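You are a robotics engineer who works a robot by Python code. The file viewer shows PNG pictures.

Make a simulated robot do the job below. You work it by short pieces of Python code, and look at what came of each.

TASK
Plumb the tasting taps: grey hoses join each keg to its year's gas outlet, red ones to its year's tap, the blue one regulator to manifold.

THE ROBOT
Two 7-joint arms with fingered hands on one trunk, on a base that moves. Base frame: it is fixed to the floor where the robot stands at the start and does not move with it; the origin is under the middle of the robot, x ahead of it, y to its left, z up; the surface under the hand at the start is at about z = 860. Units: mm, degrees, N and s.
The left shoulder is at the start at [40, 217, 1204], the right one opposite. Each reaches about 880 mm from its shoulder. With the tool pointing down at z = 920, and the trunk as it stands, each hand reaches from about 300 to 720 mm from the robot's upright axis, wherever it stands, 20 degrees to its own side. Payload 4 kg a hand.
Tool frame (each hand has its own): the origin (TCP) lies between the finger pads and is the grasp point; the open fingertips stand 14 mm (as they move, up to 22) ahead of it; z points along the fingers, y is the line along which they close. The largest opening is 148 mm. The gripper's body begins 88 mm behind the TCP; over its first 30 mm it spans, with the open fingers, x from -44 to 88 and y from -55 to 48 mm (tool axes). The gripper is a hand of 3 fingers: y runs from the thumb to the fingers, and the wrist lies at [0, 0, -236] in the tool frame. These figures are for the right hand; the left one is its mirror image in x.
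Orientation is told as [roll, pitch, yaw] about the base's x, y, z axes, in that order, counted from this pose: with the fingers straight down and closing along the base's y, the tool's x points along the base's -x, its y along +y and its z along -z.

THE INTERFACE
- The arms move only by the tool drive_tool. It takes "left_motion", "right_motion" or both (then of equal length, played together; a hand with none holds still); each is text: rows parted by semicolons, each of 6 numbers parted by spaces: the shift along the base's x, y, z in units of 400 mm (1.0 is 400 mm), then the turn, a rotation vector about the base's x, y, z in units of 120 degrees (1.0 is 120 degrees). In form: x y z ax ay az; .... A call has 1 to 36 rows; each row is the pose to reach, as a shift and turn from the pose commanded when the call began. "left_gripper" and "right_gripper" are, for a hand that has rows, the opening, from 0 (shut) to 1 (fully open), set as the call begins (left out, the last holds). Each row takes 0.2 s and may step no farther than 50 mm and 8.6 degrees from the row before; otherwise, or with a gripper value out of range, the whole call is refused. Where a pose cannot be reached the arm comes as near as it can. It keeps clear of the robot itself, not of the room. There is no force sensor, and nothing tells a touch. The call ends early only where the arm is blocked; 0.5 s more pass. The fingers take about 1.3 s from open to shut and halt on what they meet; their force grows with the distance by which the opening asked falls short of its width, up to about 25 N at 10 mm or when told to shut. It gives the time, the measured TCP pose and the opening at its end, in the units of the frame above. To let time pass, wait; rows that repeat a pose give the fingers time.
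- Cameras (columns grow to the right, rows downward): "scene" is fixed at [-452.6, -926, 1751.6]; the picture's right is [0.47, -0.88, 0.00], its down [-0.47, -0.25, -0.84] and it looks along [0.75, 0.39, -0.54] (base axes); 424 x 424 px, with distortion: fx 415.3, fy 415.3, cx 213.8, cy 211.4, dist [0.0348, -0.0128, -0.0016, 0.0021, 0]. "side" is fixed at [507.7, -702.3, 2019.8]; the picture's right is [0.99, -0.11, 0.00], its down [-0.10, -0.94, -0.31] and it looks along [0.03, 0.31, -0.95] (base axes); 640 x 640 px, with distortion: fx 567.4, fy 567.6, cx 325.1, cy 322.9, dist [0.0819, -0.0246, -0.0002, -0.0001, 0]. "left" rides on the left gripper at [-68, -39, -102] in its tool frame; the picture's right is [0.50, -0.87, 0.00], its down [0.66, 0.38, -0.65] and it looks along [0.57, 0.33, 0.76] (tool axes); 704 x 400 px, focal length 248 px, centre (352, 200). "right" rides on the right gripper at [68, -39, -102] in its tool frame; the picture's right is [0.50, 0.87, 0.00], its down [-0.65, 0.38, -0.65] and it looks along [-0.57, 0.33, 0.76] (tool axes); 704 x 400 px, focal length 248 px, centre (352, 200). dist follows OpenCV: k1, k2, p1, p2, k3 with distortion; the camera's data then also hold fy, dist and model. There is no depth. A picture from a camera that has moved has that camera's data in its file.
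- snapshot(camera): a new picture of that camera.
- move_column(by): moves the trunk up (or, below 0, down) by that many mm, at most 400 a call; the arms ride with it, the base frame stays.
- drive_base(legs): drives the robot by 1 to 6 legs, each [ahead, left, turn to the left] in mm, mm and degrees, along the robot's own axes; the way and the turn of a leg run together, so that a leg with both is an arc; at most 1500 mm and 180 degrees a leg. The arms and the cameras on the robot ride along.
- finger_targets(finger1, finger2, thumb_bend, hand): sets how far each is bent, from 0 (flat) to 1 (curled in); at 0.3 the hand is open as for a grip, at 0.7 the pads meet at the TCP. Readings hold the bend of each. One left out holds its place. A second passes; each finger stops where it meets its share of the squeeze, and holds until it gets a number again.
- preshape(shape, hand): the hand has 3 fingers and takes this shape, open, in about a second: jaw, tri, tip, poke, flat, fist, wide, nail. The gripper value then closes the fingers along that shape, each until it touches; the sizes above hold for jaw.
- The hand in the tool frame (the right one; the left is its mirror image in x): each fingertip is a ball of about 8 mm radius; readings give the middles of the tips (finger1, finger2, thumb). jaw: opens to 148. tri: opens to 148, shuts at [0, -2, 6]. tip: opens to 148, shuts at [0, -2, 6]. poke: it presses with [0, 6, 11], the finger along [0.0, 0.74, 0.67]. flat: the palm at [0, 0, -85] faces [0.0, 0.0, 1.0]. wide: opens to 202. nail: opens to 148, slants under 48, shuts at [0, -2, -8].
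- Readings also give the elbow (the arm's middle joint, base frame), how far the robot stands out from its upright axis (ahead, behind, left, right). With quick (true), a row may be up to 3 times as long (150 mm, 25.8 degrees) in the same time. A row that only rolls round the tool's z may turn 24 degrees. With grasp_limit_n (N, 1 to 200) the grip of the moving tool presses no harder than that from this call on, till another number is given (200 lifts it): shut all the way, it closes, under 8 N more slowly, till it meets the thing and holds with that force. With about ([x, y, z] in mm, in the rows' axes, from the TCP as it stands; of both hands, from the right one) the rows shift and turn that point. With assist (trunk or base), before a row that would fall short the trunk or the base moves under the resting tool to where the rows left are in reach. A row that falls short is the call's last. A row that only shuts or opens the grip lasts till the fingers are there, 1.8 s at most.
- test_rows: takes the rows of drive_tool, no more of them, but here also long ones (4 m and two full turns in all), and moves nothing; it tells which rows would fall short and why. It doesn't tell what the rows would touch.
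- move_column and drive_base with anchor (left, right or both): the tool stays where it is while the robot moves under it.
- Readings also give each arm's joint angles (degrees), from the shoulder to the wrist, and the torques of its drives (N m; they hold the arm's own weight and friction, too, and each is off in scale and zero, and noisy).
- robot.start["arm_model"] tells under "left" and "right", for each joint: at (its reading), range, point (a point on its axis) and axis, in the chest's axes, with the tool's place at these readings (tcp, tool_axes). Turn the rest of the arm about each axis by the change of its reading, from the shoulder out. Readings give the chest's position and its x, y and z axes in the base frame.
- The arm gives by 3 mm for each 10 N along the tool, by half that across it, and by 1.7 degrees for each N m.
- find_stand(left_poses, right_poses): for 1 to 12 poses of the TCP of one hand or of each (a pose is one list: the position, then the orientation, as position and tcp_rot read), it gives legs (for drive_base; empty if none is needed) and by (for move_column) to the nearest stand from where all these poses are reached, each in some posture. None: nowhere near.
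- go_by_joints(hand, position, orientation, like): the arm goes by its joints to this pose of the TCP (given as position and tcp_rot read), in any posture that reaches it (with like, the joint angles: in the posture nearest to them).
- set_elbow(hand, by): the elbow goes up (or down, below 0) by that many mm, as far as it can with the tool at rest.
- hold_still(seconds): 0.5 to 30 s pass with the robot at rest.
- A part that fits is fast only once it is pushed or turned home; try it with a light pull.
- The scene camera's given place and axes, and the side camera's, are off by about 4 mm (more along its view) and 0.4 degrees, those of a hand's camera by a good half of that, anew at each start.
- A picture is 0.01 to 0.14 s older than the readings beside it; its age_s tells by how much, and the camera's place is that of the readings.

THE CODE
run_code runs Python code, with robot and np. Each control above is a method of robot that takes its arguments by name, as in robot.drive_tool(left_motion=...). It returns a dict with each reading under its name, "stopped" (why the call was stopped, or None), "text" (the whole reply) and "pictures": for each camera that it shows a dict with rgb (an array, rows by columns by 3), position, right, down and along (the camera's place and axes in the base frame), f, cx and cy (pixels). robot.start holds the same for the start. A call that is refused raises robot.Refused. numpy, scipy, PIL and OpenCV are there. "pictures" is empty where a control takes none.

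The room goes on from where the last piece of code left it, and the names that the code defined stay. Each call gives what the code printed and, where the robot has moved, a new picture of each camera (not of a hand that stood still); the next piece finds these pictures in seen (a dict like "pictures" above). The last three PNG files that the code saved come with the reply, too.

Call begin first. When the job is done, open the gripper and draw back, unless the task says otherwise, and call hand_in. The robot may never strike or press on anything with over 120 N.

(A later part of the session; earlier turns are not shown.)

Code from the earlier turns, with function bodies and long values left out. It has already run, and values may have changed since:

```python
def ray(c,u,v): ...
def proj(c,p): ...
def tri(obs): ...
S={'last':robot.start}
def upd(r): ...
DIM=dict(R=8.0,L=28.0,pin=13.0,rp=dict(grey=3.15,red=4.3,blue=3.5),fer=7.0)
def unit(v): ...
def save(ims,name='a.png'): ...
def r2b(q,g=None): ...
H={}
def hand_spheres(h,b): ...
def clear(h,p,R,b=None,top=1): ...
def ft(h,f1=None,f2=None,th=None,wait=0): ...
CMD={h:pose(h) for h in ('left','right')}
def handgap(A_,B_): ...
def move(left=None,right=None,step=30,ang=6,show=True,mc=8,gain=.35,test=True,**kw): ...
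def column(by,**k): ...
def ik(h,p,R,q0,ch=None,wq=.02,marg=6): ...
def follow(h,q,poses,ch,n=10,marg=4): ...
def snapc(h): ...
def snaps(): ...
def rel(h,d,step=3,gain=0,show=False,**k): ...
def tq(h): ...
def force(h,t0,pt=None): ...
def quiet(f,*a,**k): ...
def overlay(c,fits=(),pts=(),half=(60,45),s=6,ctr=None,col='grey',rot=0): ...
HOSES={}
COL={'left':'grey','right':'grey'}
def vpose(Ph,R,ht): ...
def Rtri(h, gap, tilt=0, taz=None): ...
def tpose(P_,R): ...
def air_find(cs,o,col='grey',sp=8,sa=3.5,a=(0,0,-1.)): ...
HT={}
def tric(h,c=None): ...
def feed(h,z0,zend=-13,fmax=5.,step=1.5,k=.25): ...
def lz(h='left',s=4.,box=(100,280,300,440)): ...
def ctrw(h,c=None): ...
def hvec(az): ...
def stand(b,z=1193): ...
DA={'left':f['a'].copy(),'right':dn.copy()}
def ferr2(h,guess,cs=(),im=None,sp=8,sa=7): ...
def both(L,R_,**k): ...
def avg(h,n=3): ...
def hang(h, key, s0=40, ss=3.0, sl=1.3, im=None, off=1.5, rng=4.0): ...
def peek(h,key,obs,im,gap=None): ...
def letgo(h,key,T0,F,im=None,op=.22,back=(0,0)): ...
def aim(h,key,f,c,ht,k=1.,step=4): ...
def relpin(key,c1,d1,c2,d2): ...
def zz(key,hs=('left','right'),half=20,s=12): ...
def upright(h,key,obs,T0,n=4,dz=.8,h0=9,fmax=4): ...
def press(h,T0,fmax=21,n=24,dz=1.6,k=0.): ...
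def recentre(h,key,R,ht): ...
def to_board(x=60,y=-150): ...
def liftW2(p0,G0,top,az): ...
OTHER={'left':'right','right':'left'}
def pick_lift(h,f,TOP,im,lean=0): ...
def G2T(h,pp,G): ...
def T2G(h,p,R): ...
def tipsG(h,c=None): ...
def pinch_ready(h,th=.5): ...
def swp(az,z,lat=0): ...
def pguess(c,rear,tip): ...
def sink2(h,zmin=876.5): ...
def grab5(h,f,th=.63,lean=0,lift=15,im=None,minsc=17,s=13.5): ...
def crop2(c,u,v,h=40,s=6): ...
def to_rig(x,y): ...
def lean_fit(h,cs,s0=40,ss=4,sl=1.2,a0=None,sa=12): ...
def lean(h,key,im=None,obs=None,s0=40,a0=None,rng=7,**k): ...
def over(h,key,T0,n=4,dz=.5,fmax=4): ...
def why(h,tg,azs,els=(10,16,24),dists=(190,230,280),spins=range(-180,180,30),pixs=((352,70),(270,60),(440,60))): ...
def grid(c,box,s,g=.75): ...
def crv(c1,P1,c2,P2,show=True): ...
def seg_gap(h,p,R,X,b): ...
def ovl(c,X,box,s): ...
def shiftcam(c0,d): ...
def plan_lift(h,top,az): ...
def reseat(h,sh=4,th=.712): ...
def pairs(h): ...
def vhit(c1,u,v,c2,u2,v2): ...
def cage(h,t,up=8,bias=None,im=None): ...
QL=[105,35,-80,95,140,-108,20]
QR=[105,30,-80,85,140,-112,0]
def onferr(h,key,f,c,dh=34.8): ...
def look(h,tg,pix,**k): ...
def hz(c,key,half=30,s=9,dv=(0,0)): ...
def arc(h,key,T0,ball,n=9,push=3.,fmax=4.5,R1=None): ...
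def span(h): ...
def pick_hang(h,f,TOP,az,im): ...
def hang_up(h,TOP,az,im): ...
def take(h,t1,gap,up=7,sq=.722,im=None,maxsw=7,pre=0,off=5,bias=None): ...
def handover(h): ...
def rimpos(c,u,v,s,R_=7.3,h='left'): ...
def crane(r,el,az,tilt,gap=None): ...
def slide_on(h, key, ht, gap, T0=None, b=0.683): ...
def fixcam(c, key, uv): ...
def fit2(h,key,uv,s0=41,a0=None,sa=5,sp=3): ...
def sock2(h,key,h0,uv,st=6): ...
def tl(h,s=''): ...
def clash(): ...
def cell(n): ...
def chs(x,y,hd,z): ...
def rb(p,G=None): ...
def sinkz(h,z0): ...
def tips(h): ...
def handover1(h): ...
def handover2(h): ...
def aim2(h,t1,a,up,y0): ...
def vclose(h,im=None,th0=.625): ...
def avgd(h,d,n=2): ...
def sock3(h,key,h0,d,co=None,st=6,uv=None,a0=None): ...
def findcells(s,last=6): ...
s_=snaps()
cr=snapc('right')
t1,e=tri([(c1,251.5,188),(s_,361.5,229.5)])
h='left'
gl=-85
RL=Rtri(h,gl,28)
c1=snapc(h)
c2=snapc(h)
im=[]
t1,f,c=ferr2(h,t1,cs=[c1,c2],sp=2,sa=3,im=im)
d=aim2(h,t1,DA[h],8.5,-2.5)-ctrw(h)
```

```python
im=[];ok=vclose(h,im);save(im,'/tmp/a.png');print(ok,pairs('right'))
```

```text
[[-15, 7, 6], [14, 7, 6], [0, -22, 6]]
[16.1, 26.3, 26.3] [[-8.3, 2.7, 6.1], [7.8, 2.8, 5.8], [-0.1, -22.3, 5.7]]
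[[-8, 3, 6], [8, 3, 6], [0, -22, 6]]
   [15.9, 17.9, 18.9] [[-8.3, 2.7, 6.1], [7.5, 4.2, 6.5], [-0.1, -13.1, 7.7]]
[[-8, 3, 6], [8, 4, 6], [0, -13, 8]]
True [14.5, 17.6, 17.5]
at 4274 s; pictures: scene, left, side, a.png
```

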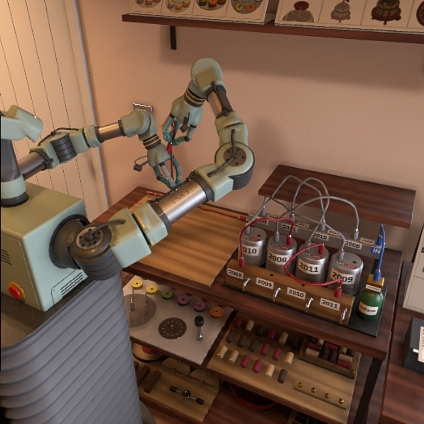

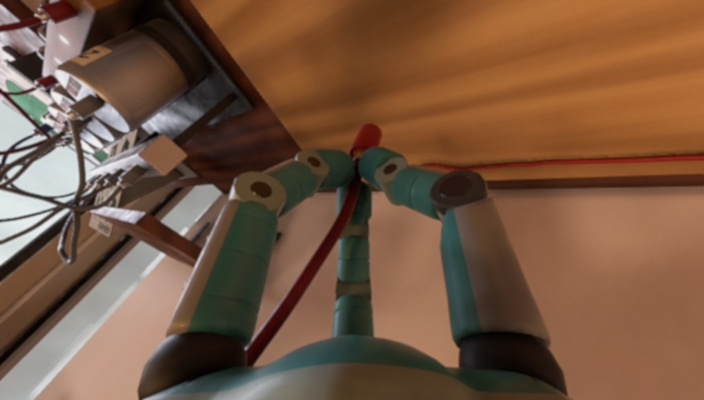

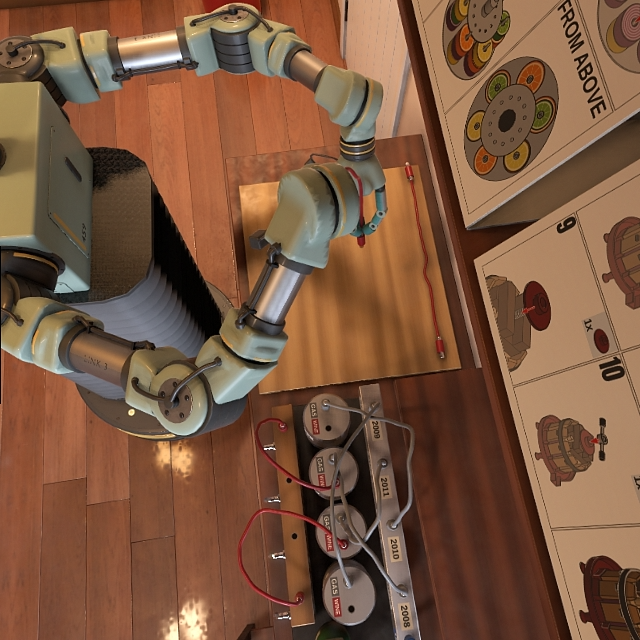

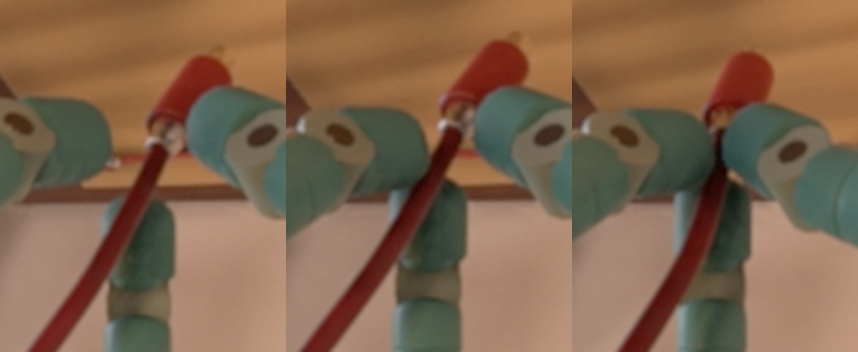

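```python
ft('left',None,None,.703);print(pairs('left'),tips('left'))
PT,PW=r2b(H['T2']),r2b(H['W4'])
for bx,by,cz in ((0,-740,1230),(10,-760,1230),(10,-780,1230),(20,-800,1230)):
    ch=stand((bx,by),cz);s=''
    for h,ps,q0 in (('left',[tpose(PT+[-30,20,220],Rtri('left',-100,15)),vpose(PT,Rtri('left',-117,0),33)],QL),('right',[tpose([450,-830,1160],Rtri('right',95,20)),tpose(PW+[0,0,70],Rtri('right',105,15,285)),vpose(PW,Rtri('right',105,5,250),33)],QR)):
        q,e=ik(h,*ps[0],q0,ch);q2,e2=follow(h,q,ps[1:],ch);s+=' %s %s %.1f %s %.1f'%(h,np.round(q).astype(int),e,np.round(q2).astype(int),e2)
    print(bx,by,cz,s)
def hgaps(h,p,R,b=[.69]*3):
    sp,nm=hand_spheres(h,b);w=sp[:,:3]@R.T+p;out={}
    for k,X in HOSES.items():
        D=(np.linalg.norm(w[:,None]-X[None],axis=2)-sp[:,3,None]);i,j=np.unravel_index(D.argmin(),D.shape)
        if D[i,j]-3<10: out[k]=(round(D[i,j]-3),nm[i])
    return out
for g in (-90,-105,-117,-130): print(g,clear('left',*vpose(PT,Rtri('left',g,0),33),b=[.69]*3),hgaps('left',*vpose(PT,Rtri('left',g,0),33)))
for g in (90,105,120,135):
    for tl_,tz in ((0,0),(12,g+180),(12,190)): print(g,tl_,tz,clear('right',*vpose(PW,Rtri('right',g,tl_,tz),33),b=[.69]*3),hgaps('right',*vpose(PW,Rtri('right',g,tl_,tz),33)))
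```

```text
[15.7, 19.2, 18.4] [[-8.2, 4.8, 6.1], [7.5, 4.2, 6.5], [0.0, -12.6, 6.4]]
0 -740 1230  left [ 105   40  -79  110  152 -112   12] 0.0 [  84   29  -85  110  124 -115    2] 0.0 right [ 103   37  -80  103  147 -105    8] 0.0 [  92   28  -85   90  129 -112   -6] 0.0
10 -760 1230  left [ 105   43  -79  113  153 -112   11] 0.0 [  84   32  -85  113  124 -115    2] 0.0 right [ 104   35  -80  105  146 -103   11] 0.0 [  93   26  -86   92  129 -110   -3] 0.0
10 -780 1230  left [ 105   46  -79  113  154 -114    9] 0.0 [  83   35  -84  114  125 -116    0] 0.0 right [ 104   32  -80  104  145 -102   12] 0.0 [  93   23  -86   91  129 -110   -2] 0.0
20 -800 1230  left [ 106   50  -78  115  155 -115    9] 0.0 [  83   39  -83  118  125 -116    0] 0.0 right [ 104   30  -80  106  143 -100   15] 0.0 [  94   21  -87   92  129 -109    1] 0.0
-90 (0.6, 'keg', 'f2_1') {'R2': (-32, 'neck')}
-105 (9.4, 'keg', 'f2_1') {'R2': (-32, 'neck')}
-117 (17.3, 'keg', 'f2_1') {'R2': (-32, 'neck')}
-130 (10.1, 'keg', 'f3_1') {'R3': (5, 'f2_0'), 'R2': (-32, 'neck')}
90 0 0 (17.7, 'plugG4', 'f1_2') {'blue': (6, 'f3_0')}
90 12 270 (19.2, 'plugG4', 'f1_2') {'blue': (-10, 'palm')}
90 12 190 (18.0, 'plugG4', 'f1_2') {'blue': (5, 'f3_0')}
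105 0 0 (14.1, 'plugG4', 'f2_2') {'blue': (7, 'f3_0')}
105 12 285 (16.4, 'plugG4', 'f2_2') {'blue': (-12, 'palm')}
105 12 190 (14.7, 'plugG4', 'f2_2') {'blue': (5, 'f3_0')}
120 0 0 (9.0, 'plugG4', 'f2_2') {}
120 12 300 (12.3, 'plugG4', 'f2_2') {'blue': (-11, 'palm')}
120 12 190 (9.9, 'plugG4', 'f2_2') {'blue': (8, 'f3_0'), 'D': (9, 'f2_1')}
135 0 0 (5.3, 'plugG4', 'f2_2') {'D': (4, 'f2_1')}
135 12 315 (8.4, 'plugG4', 'f2_2') {'blue': (-10, 'palm'), 'D': (9, 'f2_1')}
135 12 190 (6.2, 'plugG4', 'f2_2') {'D': (1, 'f2_1')}
at 4275 s; pictures: scene, side
```

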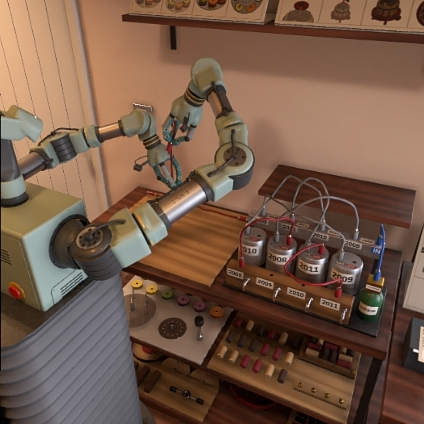

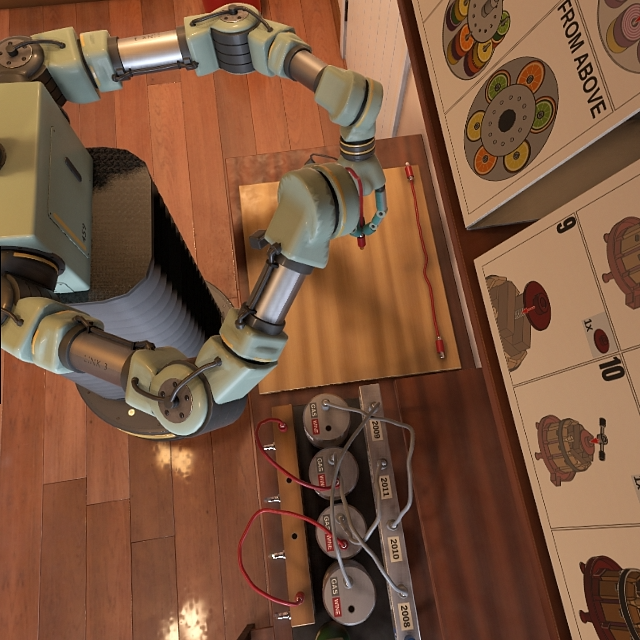

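```python
both(tpose([560,-90,1130],Rtri('left',-92,24)),tpose([520,-265,1215],Rtri('right',84,26)),step=10);print(pairs('left'),pairs('right'))
both(tpose([400,-35,1130],Rtri('left',-105,14)),tpose([420,-215,1135],Rtri('right',92,18)),step=10);print(pairs('left'),pairs('right'))
column(40)
print(ctrw('left'),ctrw('right'))
b=S['last']['robot x, y, heading'];print(b)
for dx in (-140,-100,-60,-30,-10):
    d=np.array([dx,-760-b[1],0.]);print(dx,[(h,hgaps(h,CMD[h][0]+d,CMD[h][1]),clear(h,CMD[h][0]+d,CMD[h][1])) for h in ('left','right')])
save([lz('left',s=3,box=(100,260,290,420)),lz('right',s=3,box=(100,260,290,420))],'/tmp/a.png')
```

```text
[15.7, 19.2, 18.4] [14.5, 17.6, 17.5]
[15.7, 18.3, 17.2] [14.5, 17.6, 17.5]
chest [32.0, -148.0, 1227.8] None
[ 399.31  -34.29 1169.18] [ 420.53 -215.63 1176.3 ]
[21.2, -145.0, -0.2]
-140 [('left', {}, (261.2, 'plugT1', 'f3_1')), ('right', {}, (243.8, 'plugT4', 'f2_2'))]
-100 [('left', {}, (232.2, 'keg', 'f2_2')), ('right', {}, (220.4, 'plugREG', 'f3_1'))]
-60 [('left', {}, (203.8, 'plugW2', 'f2_1')), ('right', {}, (192.9, 'plugREG', 'f3_1'))]
-30 [('left', {}, (181.9, 'plugW2', 'f2_2')), ('right', {}, (175.2, 'plugREG', 'f3_1'))]
-10 [('left', {}, (167.6, 'plugW2', 'f2_2')), ('right', {}, (162.8, 'plugG4', 'f2_2'))]
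[[-8, 5, 6], [8, 4, 6], [0, -11, 7]]
[[7, 4, 5], [-7, 5, 5], [0, -11, 6]]
at 4285 s; pictures: scene, right, left, side, a.png
```

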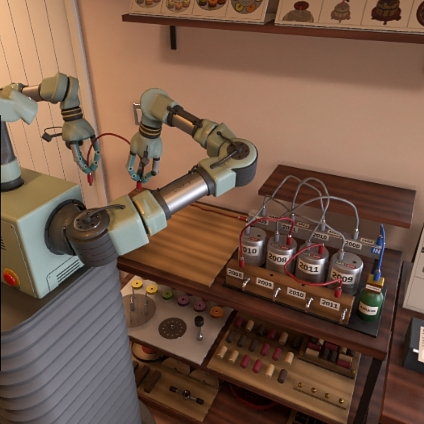

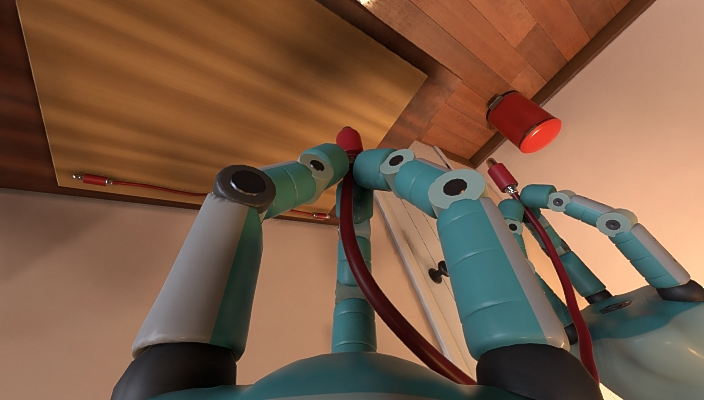

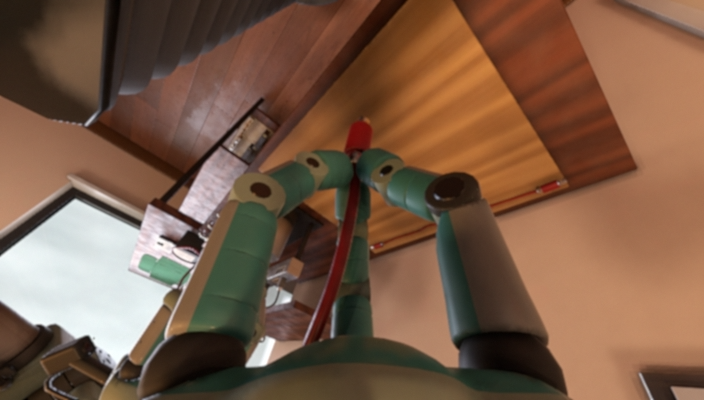

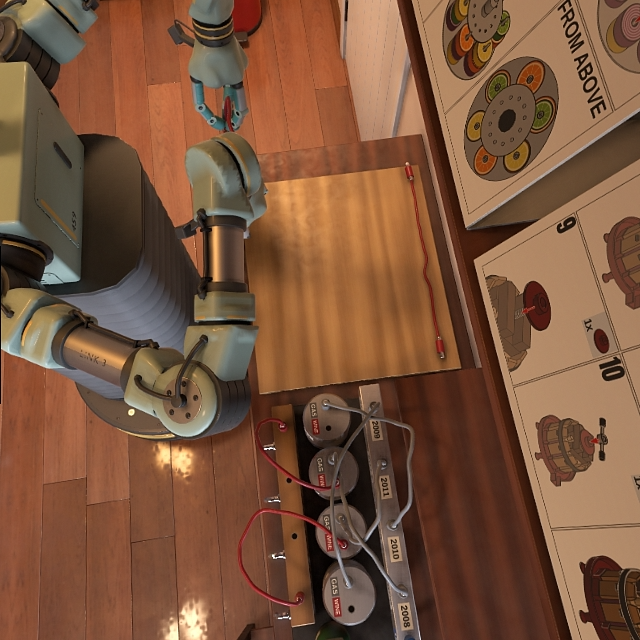

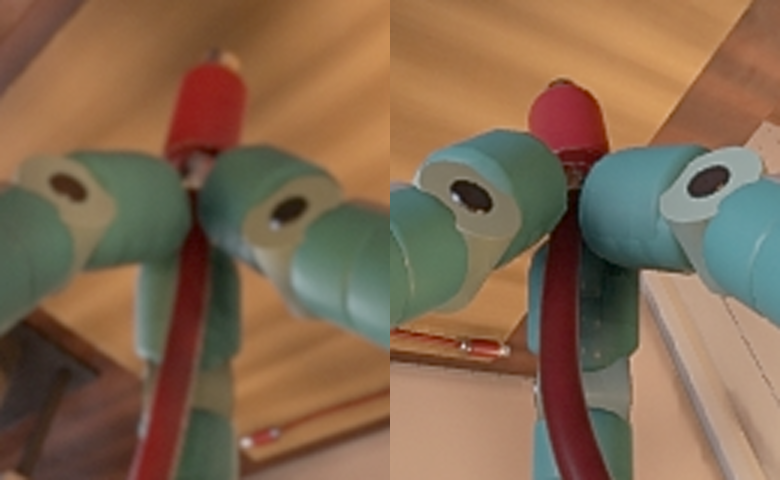

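```python
DIM['R']=7.4
def inhand(h,a0=None,s0=44,sp=4,sa=8):
    o=OTHER[h];co=snapc(o);c=snapc(h);m=ctrw(h,c);a0=c['tR'][:,2] if a0 is None else unit(a0)
    f=air_find([co,c],m+a0*s0,COL[h],sp=sp,sa=sa,a=a0);top=f['o']-f['a']*33.7;ctr=c['tp']+c['tR']@tric(h,c)
    HT[h]['aw']=f['a'];HT[h]['ot']=c['tR'].T@(f['o']-c['tp'])
    print(h,'a',f['a'].round(2),'a tool',(c['tR'].T@f['a']).round(2),'top-ctr (tool)',(c['tR'].T@(top-ctr)).round(1),'sc %.0f'%f['sc'])
    return f,[overlay(co,[f],pts=[ctr],half=(36,36),s=6,col=COL[h]),overlay(c,[f],pts=[ctr],half=(36,36),s=6,col=COL[h])]
f,im=inhand('left');save(im,'/tmp/a.png')
```

```text
left a [-0.09  0.   -1.  ] a tool [-0.08 -0.22  0.97] top-ctr (tool) [-0.6 -0.3 10. ] sc 31
at 4285 s; pictures: a.png
```

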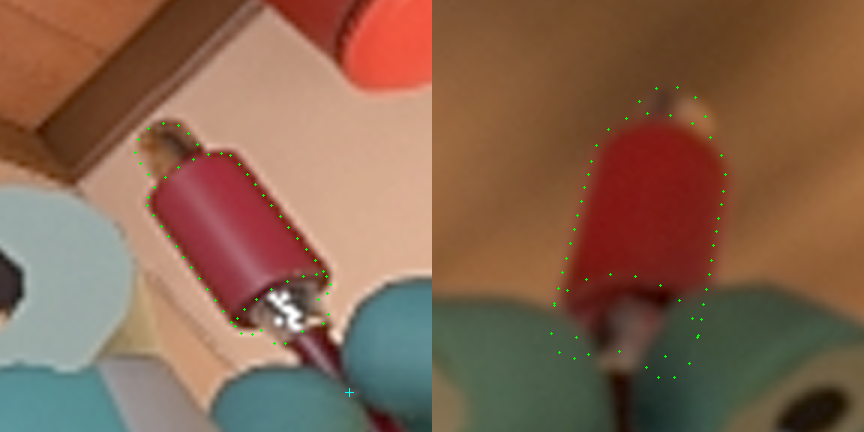

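```python
to_rig(0,-760);print(pairs('left'),pairs('right'),ctrw('left'),ctrw('right'))
PT,PW=r2b(H['T2']),r2b(H['W4']);RT=Rtri('left',-117,0)
for p in ([370,-640,1130],[370,-640,1060],[375,-640,1025],[410,-640,1025],[444,-640,1025]):
    tg=tpose(p,RT);print(p,clear('left',*tg),hgaps('left',*tg))
tg=tpose([435,-815,1130],Rtri('right',92,18));print(clear('right',*tg),hgaps('right',*tg),handgap(tpose([444,-640,1000],RT),tg))
print(HOSES['R3'][::4].round())
```

```text
base [-115.2, -147.3, -0.1] None
base [-114.9, -756.3, -0.1] None
  left [ 254. -647. 1169.] r [ 9.5  8.6 11.4] [109, 40, -78, 118, 155, -110, 14]
  right [ 275. -827. 1177.] r [ 8.5  8.7 11.3] [105, 35, -74, 116, 148, -106, 27]
base [-5.8, -762.1, -0.0] None
  left [ 368. -653. 1169.] r [ 9.5  8.6 11.4] [109, 40, -78, 118, 155, -110, 14]
  right [ 389. -833. 1175.] r [ 8.5  8.7 11.3] [105, 35, -74, 116, 148, -106, 27]
[('left', (182.5, 'plugW2', 'f2_2')), ('right', (174.6, 'plugREG', 'f3_1'))]
[15.7, 18.3, 17.2] [14.5, 17.6, 17.5] [ 368.2  -653.1  1168.78] [ 388.92 -832.83 1175.2 ]
[370, -640, 1130] (154.7, 'keg', 'f2_2') {}
[370, -640, 1060] (110.7, 'keg', 'f2_2') {}
[375, -640, 1025] (85.9, 'bar', 'f2_2') {'R2': (4, 'palm')}
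[410, -640, 1025] (59.4, 'keg', 'f2_1') {'R2': (-17, 'palm')}
[444, -640, 1025] (30.2, 'keg', 'f2_2') {'R2': (-19, 'palm')}
(110.5, 'plugG4', 'f2_2') {} 100.6238153108358
[[ 530. -752. 1042.]
 [ 507. -727. 1035.]
 [ 477. -708. 1034.]
 [ 442. -697. 1036.]
 [ 400. -700. 1058.]
 [ 395. -691. 1039.]
 [ 381. -704. 1023.]
 [ 365. -736. 1023.]
 [ 366. -771. 1026.]
 [ 385. -801. 1027.]
 [ 416. -821. 1023.]
 [ 440. -831. 1004.]]
at 4292 s; pictures: scene, right, left, side
```

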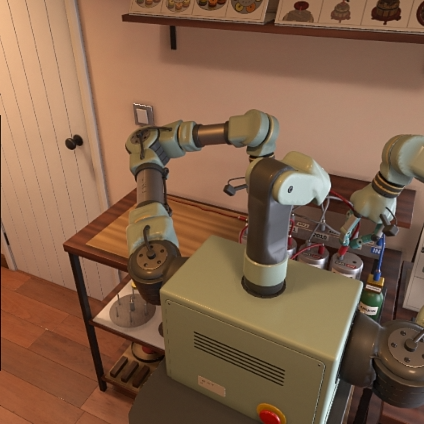

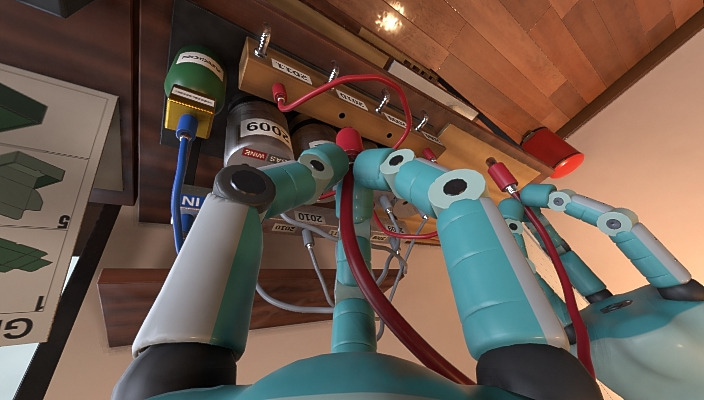

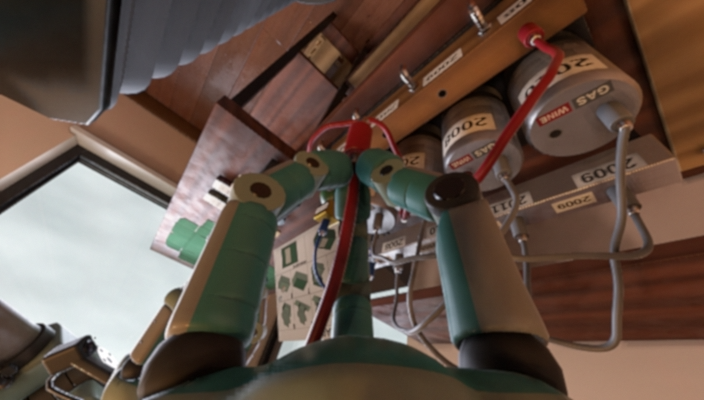

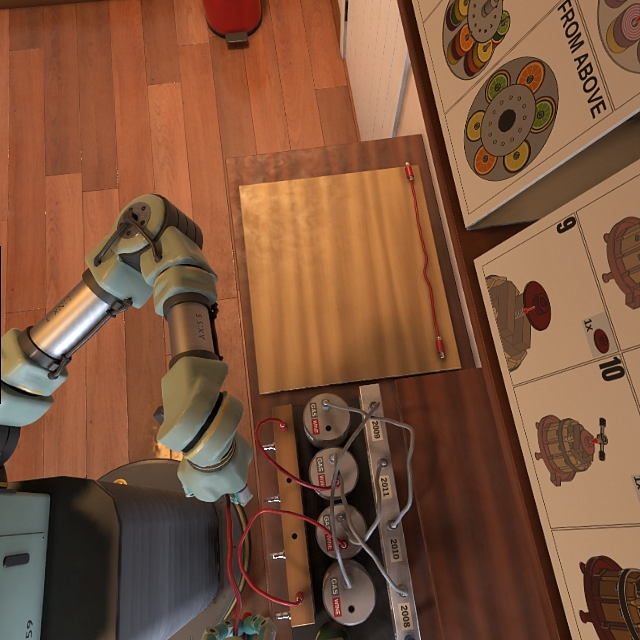

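```python
RT=Rtri('left',-117,4)
print([(t,clear('left',*vpose(PT,Rtri('left',-117,t),33),b=[.69]*3),clear('left',*vpose(PT,Rtri('left',-117,t),55),b=[.69]*3)) for t in (0,4,8,12)])
both(tpose([372,-642,1090],RT),tpose([425,-818,1135],Rtri('right',92,18)),step=8)
move(left=tpose([372,-642,1028],RT),step=8,show=False);T00=tq('left');print(pairs('left'),pairs('right'))
move(left=tpose([410,-641,1026],RT),step=6,show=False);print(force('left',T00).round(1),pairs('left'),pairs('right'))
```

```text
[(0, (17.3, 'keg', 'f2_1'), (20.1, 'keg', 'f2_1')), (4, (15.3, 'keg', 'f2_1'), (19.4, 'keg', 'f2_1')), (8, (13.4, 'keg', 'f2_1'), (18.8, 'keg', 'f2_1')), (12, (11.5, 'keg', 'f2_1'), (18.1, 'keg', 'f2_1'))]
[15.7, 18.3, 17.2] [14.5, 17.6, 17.5]
[-0.  -0.1 -1.5] [15.7, 18.3, 17.2] [14.5, 17.6, 17.5]
at 4300 s; pictures: scene, right, left, side
```

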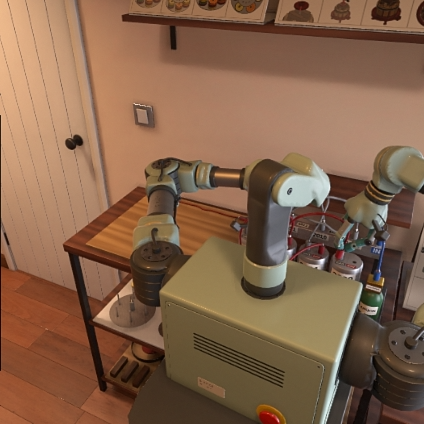

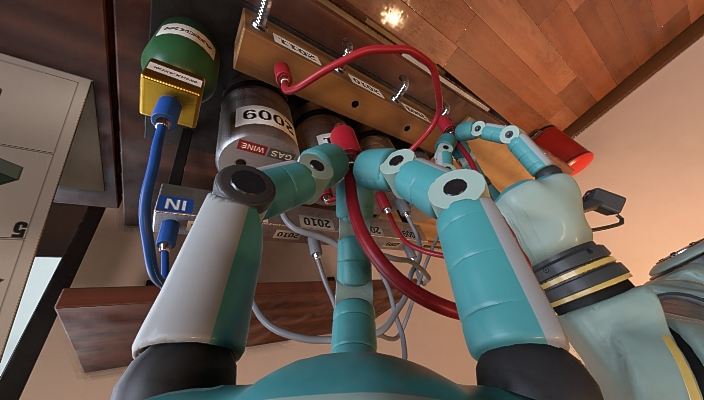

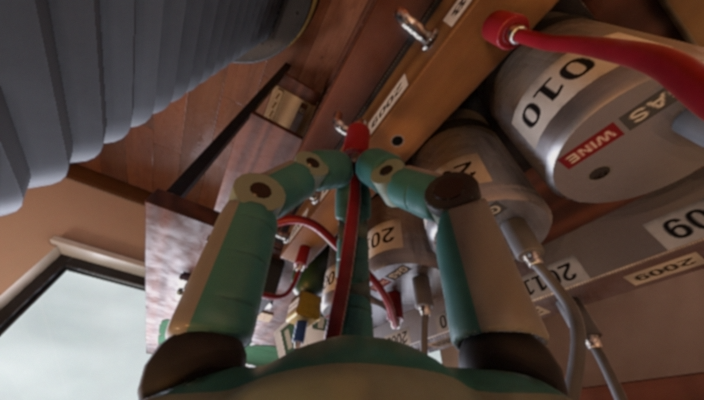

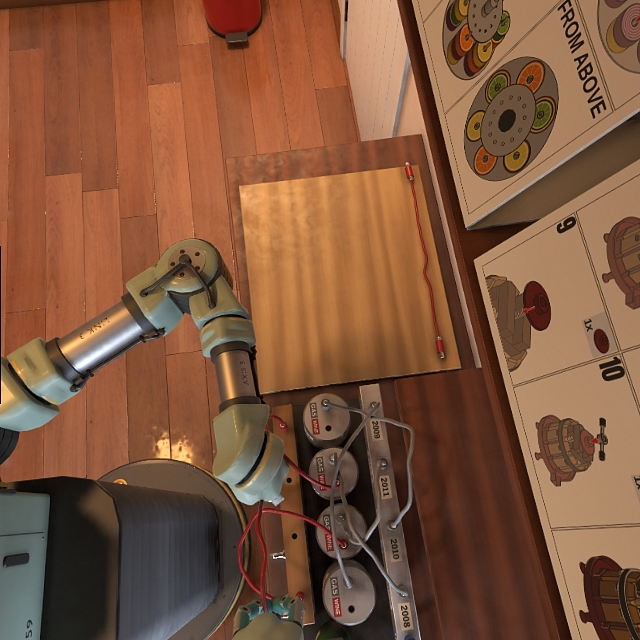

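```python
both(tpose(PT+[-3,0,76],RT),tpose([432,-800,1120],Rtri('right',92,16)),step=5);print(force('left',T00).round(1),pairs('left'),pairs('right'))
cl=avg('left');cr=avg('right');print(cl['d'],cl.get('nh'),cr['d'],cr.get('nh'))
save([hz(cl,'T2',half=36,s=8,dv=(0,10)),hz(cr,'T2',half=36,s=8,dv=(10,10))],'/tmp/a.png')
```

```text
[ 0.2 -0.2 -2.7] [15.7, 18.3, 17.2] [14.5, 17.6, 17.5]
no holes
[0. 0. 0.] None [-2.37 -1.83  0.75] 3
  hole px [361.8 119.2]
  hole px [411.6 129.1]
at 4302 s; pictures: scene, right, left, side, a.png
```

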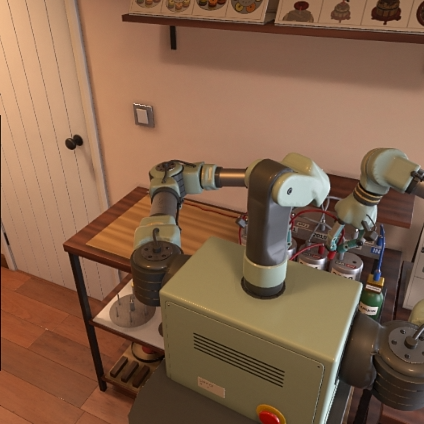

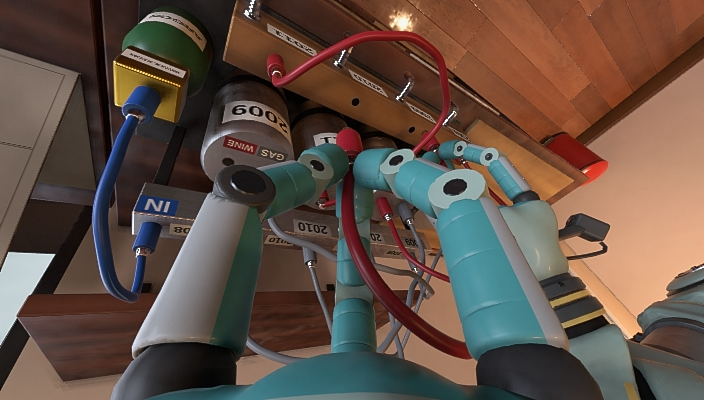

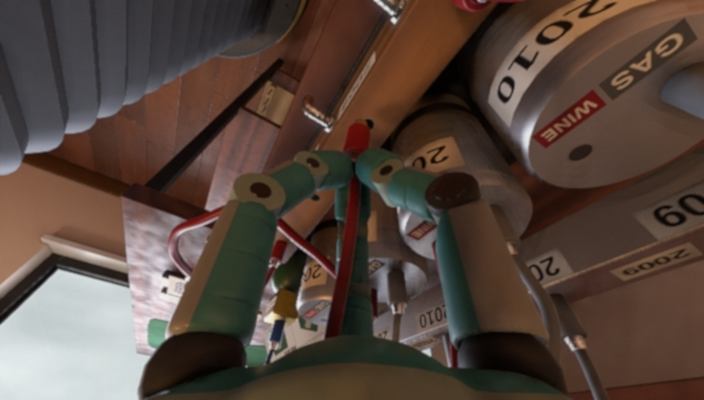

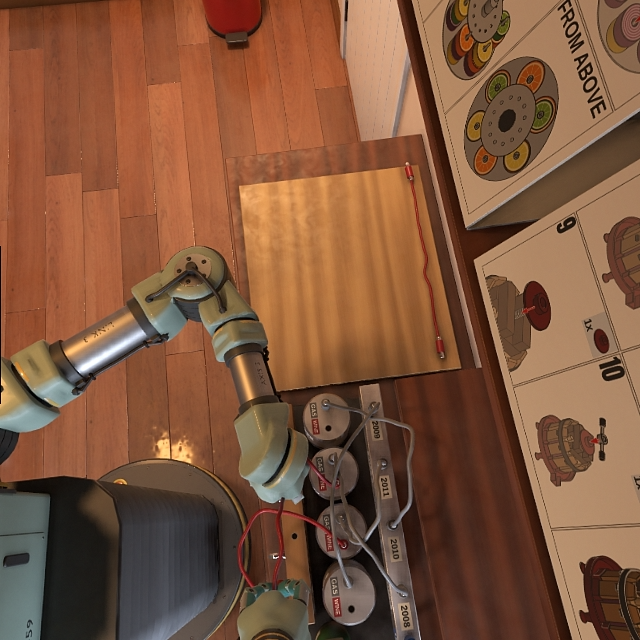

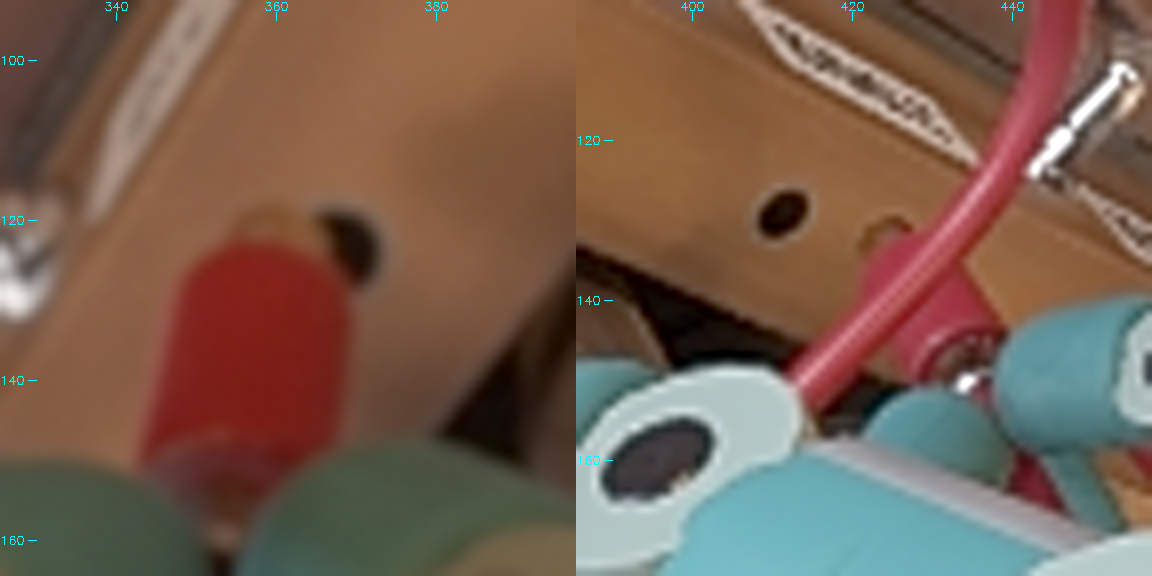

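```python
b=relpin('T2',cl,np.array([360-367.5,124.5-123.5]),cr,np.array([424.3-411.3,133-129.2]))
# shift the left camera so that the hole falls where it is seen
def dfix(c,key,uv):
    Ph=r2b(H[key]);o,d=ray(c,*uv);t=(Ph-o)@d;return Ph-(o+d*t)
dL=dfix(cl,'T2',(367.5,123.5));print(dL)
def fit3(h,key,d,s0=43,sa=5,sp=3,uv=None,do=None):
    o=OTHER[h];Ph=r2b(H[key]);co=avg(o) if do is None else avgd(o,do,3);co=fixcam(co,key,uv) if uv is not None else co;c=avgd(h,d,3);m=ctrw(h,c);a0=HT[h]['aw']
    f=air_find([co,c],m+a0*s0,COL[h],sp=sp,sa=sa,a=a0);rp=DIM['rp'][COL[h]];ball=f['o']+f['a']*(13-rp);HT[h]['aw']=f['a'];HT[h]['ot']=c['tR'].T@(f['o']-c['tp'])
    print('  a',f['a'].round(2),'ball',(ball-Ph).round(1),'ball-ctr',(ball-m).round(1),'ctr',(m-Ph).round(1),'sc %.0f'%f['sc'])
    im=[overlay(co,[f],pts=[Ph],half=(30,26),s=9,col=COL[h]),overlay(c,[f],pts=[Ph],half=(30,26),s=9,col=COL[h])];return co,c,f,ball-Ph,im
HT['left']['aw']=np.array([0,0,-1.]);co,c,f,ball,im=fit3('left','T2',dL,s0=44);save(im,'/tmp/a.png')
```

```text
ball [-9.   4.5 19.9] [0.4 0.4]
[-5.31 -0.18 -1.35]
  a [-0.02  0.12 -0.99] ball [-9.   3.6 18.2] ball-ctr [ -0.2   4.7 -55.4] ctr [-8.8 -1.1 73.6] sc 24
at 4302 s; pictures: a.png
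```

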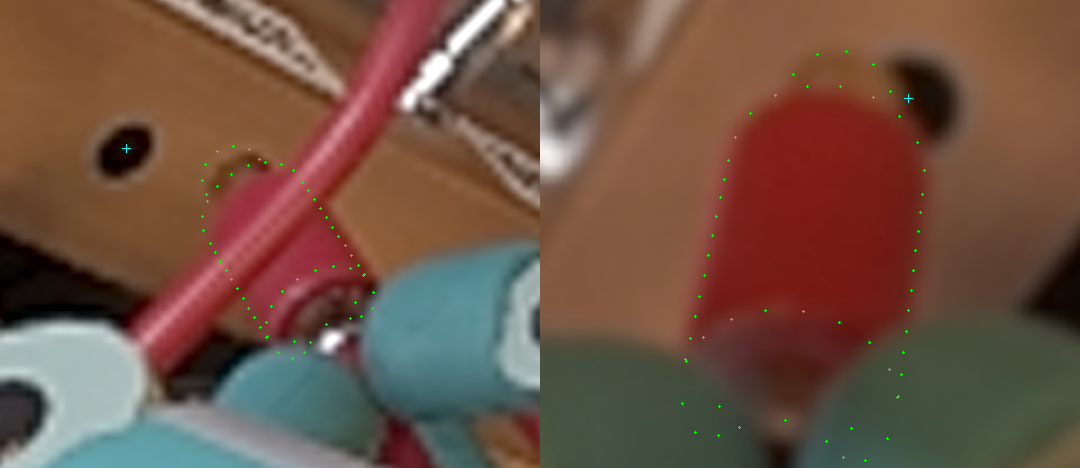

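```python
def reball(h,ball,bc,goal,R1=None,step=4,ang=2):
    # ball: ball-hole now; bc: ball-ctr now
    p,R=CMD[h];R1=R if R1 is None else R1;Q=R1@R.T;ctr=p+R[:,2]*6
    n=ctr+(np.array(goal,float)-ball)+(bc-Q@bc);HT[h]['aw']=Q@HT[h]['aw']
    move(**{h:tpose(n,R1)},step=step,ang=ang,show=False,mc=4,gain=0)
RT=Rtri('left',-117,9,80)
reball('left',np.array([-9,4.1,19.3]),np.array([-.2,5,-54.3]),[0,0,10],RT)
co,c,f,ball,im=fit3('left','T2',dL,s0=45);save(im,'/tmp/a.png');cl,cr=c,co
save([hz(cl,'T2',half=30,s=9,dv=(0,10)),hz(cr,'T2',half=30,s=9,dv=(10,10))],'/tmp/b.png')
```

```text
a [ 0.03 -0.2  -0.98] ball [ 1.1 -4.   6.9] ball-ctr [  0.9  -5.3 -59.2] ctr [ 0.1  1.3 66.1] sc 25
  hole px [360.  118.1]
  hole px [411.6 129.1]
at 4303 s; pictures: scene, left, side, a.png, b.png
```

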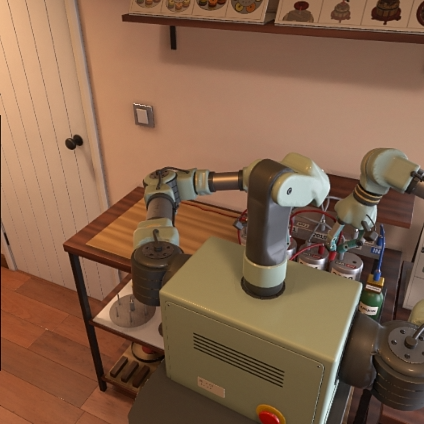

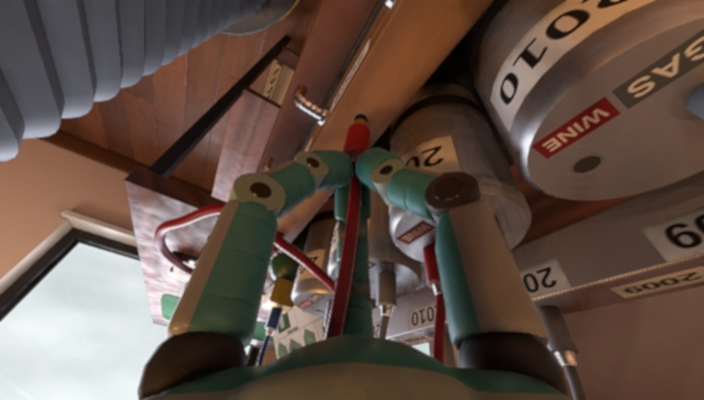

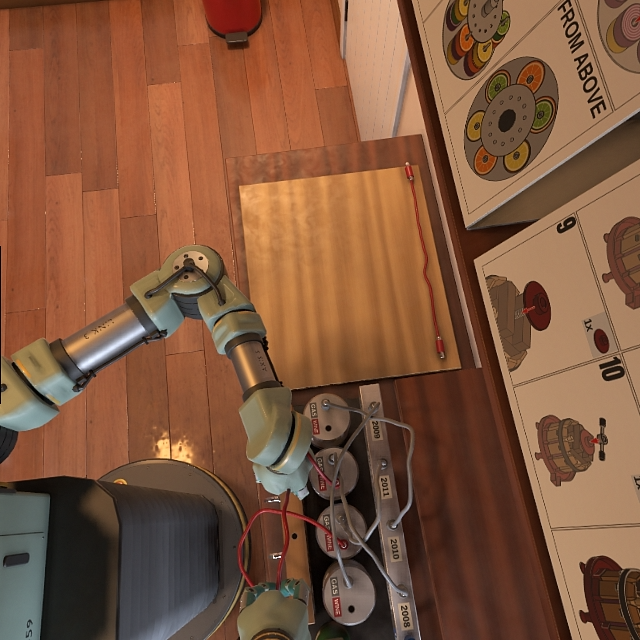

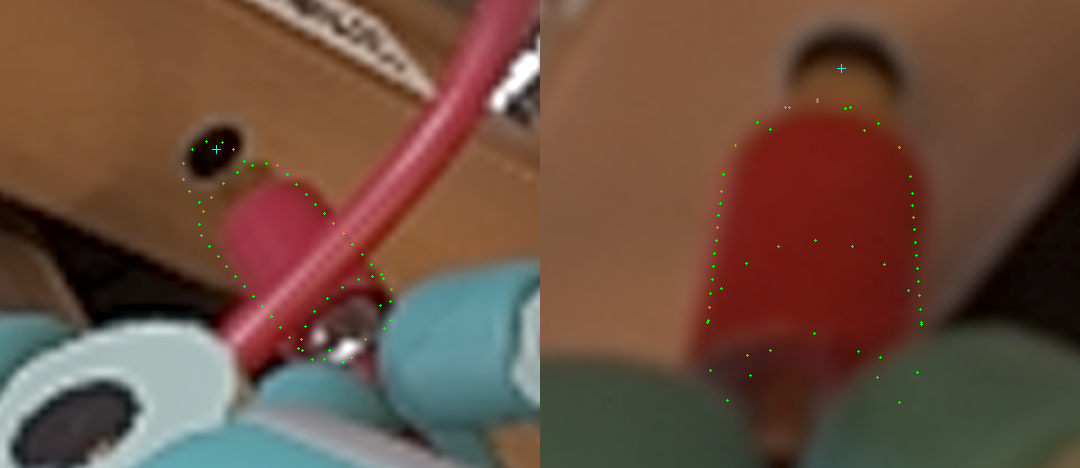

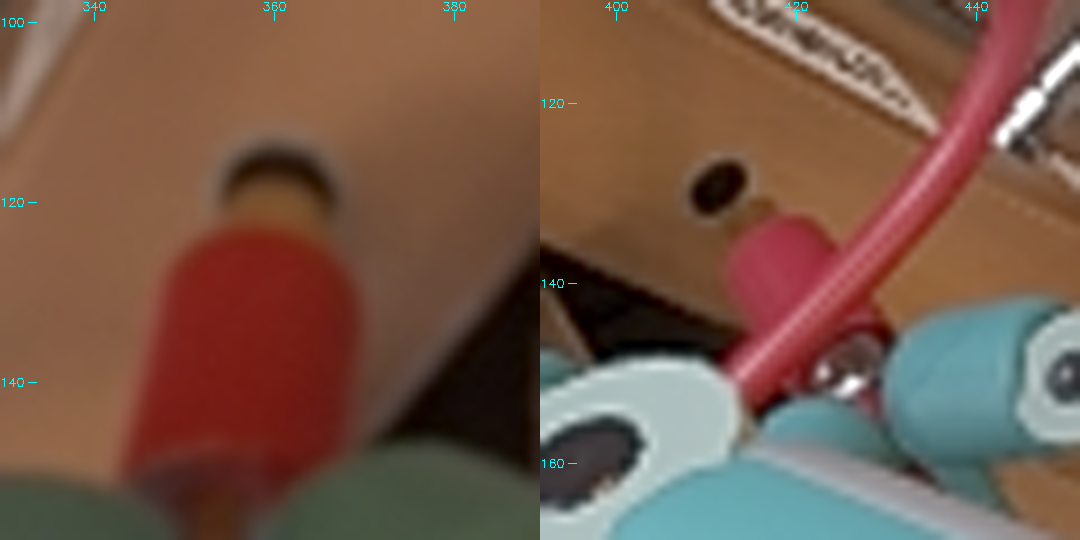

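```python
b=relpin('T2',cl,np.array([360.2-360.5,123.2-119]),cr,np.array([415.5-411.3,134-129.2]))
tp_=relpin('T2',cl,np.array([354-360.5,155-119]),cr,np.array([426-411.3,150.5-129.2]))
```

```text
ball [-0.4  2.4 10.2] [0.4 0.4]
ball [ 0.1  1.5 46.1] [1. 1.]
at 4303 s; pictures: none, as the robot has not moved
```

```python
quiet(rel,'left',[.4,-2.2,-3.5],step=2)
cl=avgd('left',dL,3);cr=avg('right')
save([hz(cl,'T2',half=24,s=11,dv=(0,8)),hz(cr,'T2',half=24,s=11,dv=(8,8))],'/tmp/b.png')
```

```text
hole px [362.6 119. ]
  hole px [411.6 129.2]
at 4304 s; pictures: scene, left, side, b.png
```

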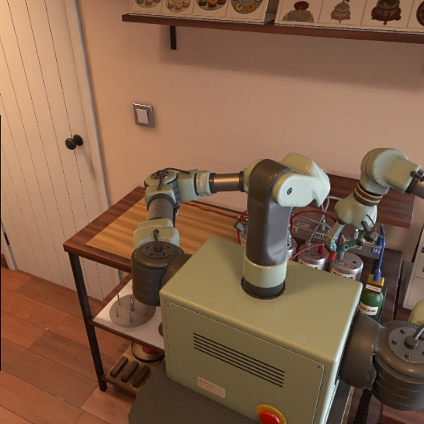

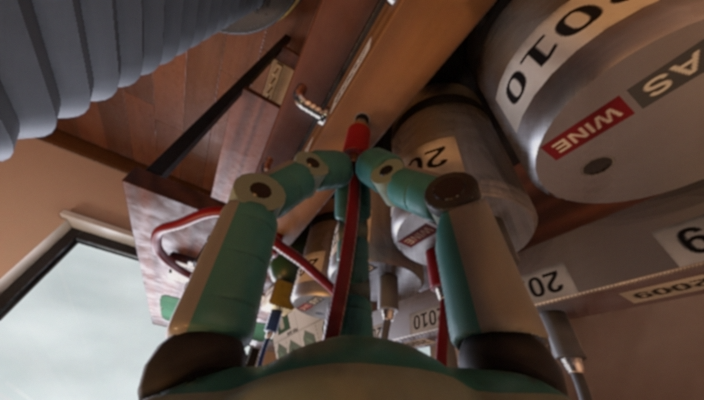

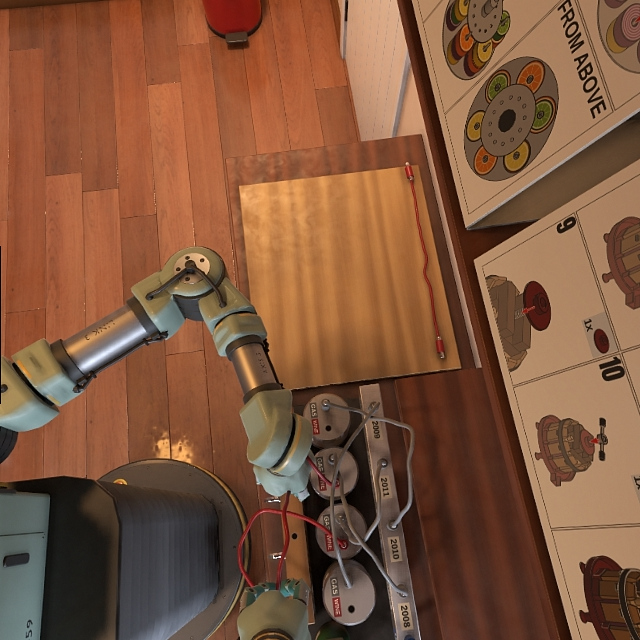

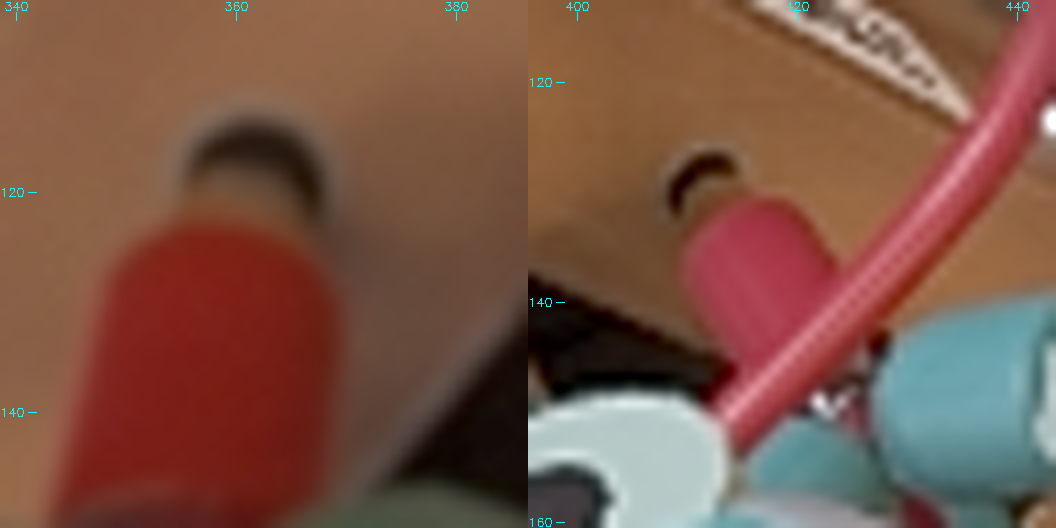

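```python
b=relpin('T2',cl,np.array([360.5-362,123-119]),cr,np.array([412.7-411.3,131.3-129.2]))
quiet(rel,'left',[-b[0],-b[1],0],step=2)
HT['left']['ot']=np.array([0,0,50.])
z,F,T0=feed('left',b[2]-4.3,zend=-8,fmax=2.5,k=0)
c,f,top,ctr,im=sock3('left','T2',6,dL);save(im,'/tmp/a.png')
```

```text
ball [-0.3 -0.4  5.5] [0.2 0.2]
[(np.float64(-0.3), [-0.2, 0.2, 0.5]), (np.float64(-1.8), [-0.4, 0.5, 0.7]), (np.float64(-3.3), [-0.3, 0.5, 0.7]), (np.float64(-4.8), [0.5, -0.7, 0.3]), (np.float64(-6.3), [-0.4, 0.6, 2.3]), (np.float64(-7.8), [-0.2, 0.3, 3.2])]
   T2 gap 6.0 a [ 0.01  0.07 -1.  ] sc 27 top [ 0.2 -2.9 39.6] grip [ 0.   0.5 52. ] [15.7, 18.3, 17.2]
at 4308 s; pictures: scene, left, side, a.png
```

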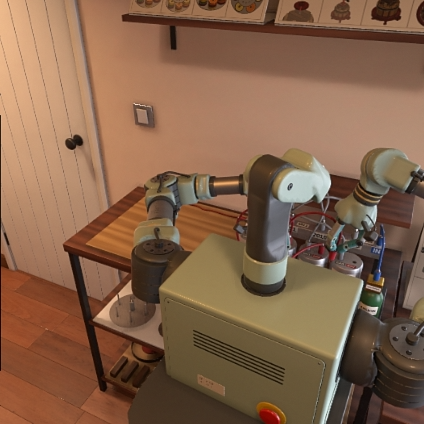

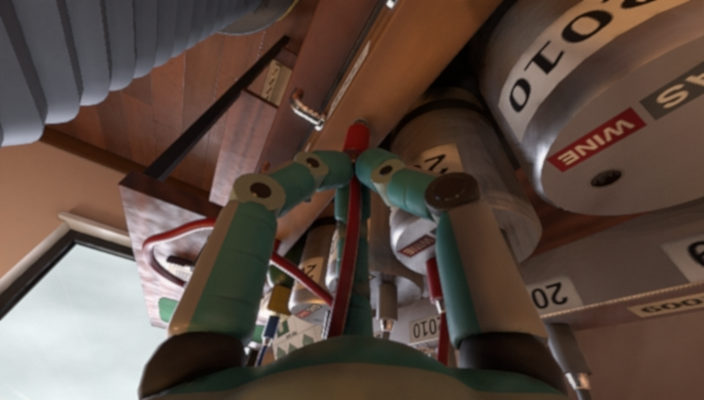

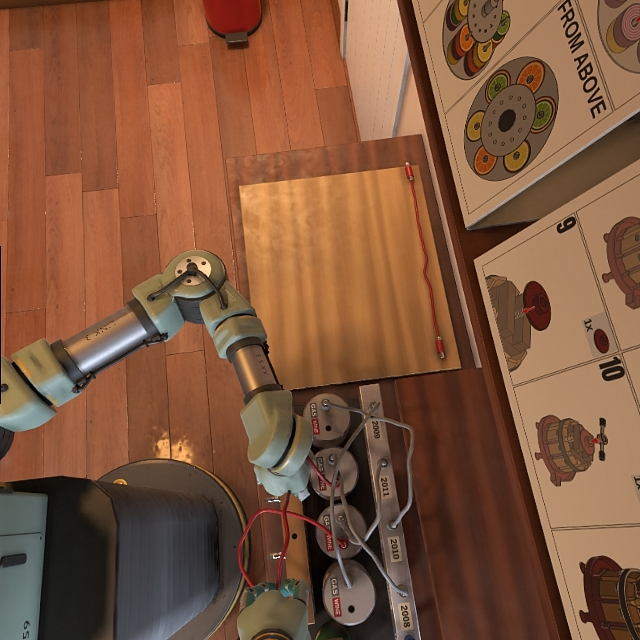

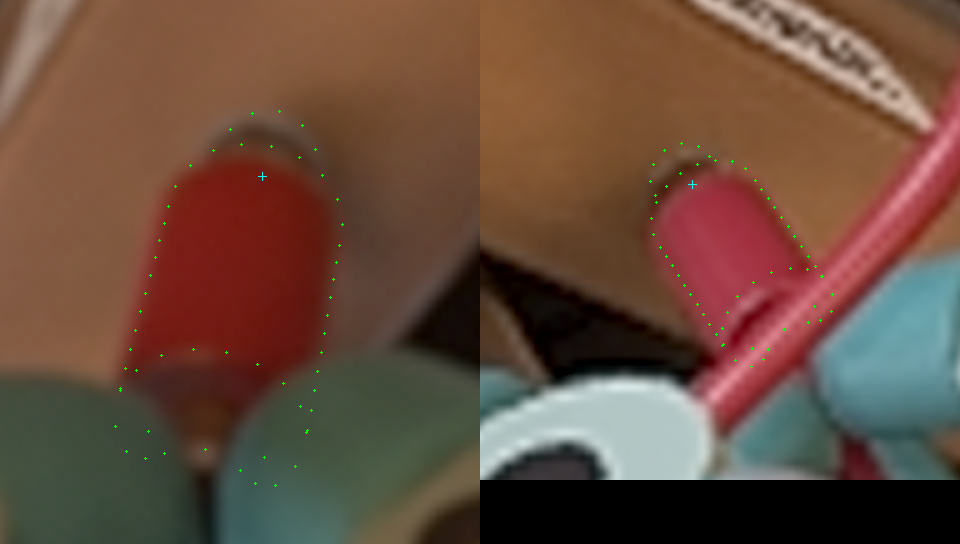

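```python
h='left';print(S['last']['left_bend'])
ft(h,None,None,.672);print(pairs(h),tips(h),force(h,T0).round(1))
for i in range(3):
    quiet(rel,h,[0,-.2,-1.8],step=2);print(force(h,T0).round(1),pairs(h))
c,f,top,ctr,im=sock3('left','T2',6,dL);save(im,'/tmp/a.png')
```

```text
[0.7, 0.69, 0.7]
[15.1, 17.8, 17.7] [[-7.7, 2.4, 5.4], [7.4, 2.4, 4.3], [0.1, -13.6, 6.0]] [0.1 0.  2.4]
[-0.3  0.6  4. ] [15.1, 17.8, 17.7]
[-0.3  0.7  4.3] [15.1, 17.8, 17.7]
[-0.1  0.3  5.1] [16.1, 18.3, 17.8]
   T2 gap 5.0 a [-0.02  0.06 -1.  ] sc 28 top [ 0.9 -3.1 38.6] grip [ 1.7  1.4 49.6] [16.1, 18.3, 17.8]
at 4310 s; pictures: scene, left, side, a.png
```

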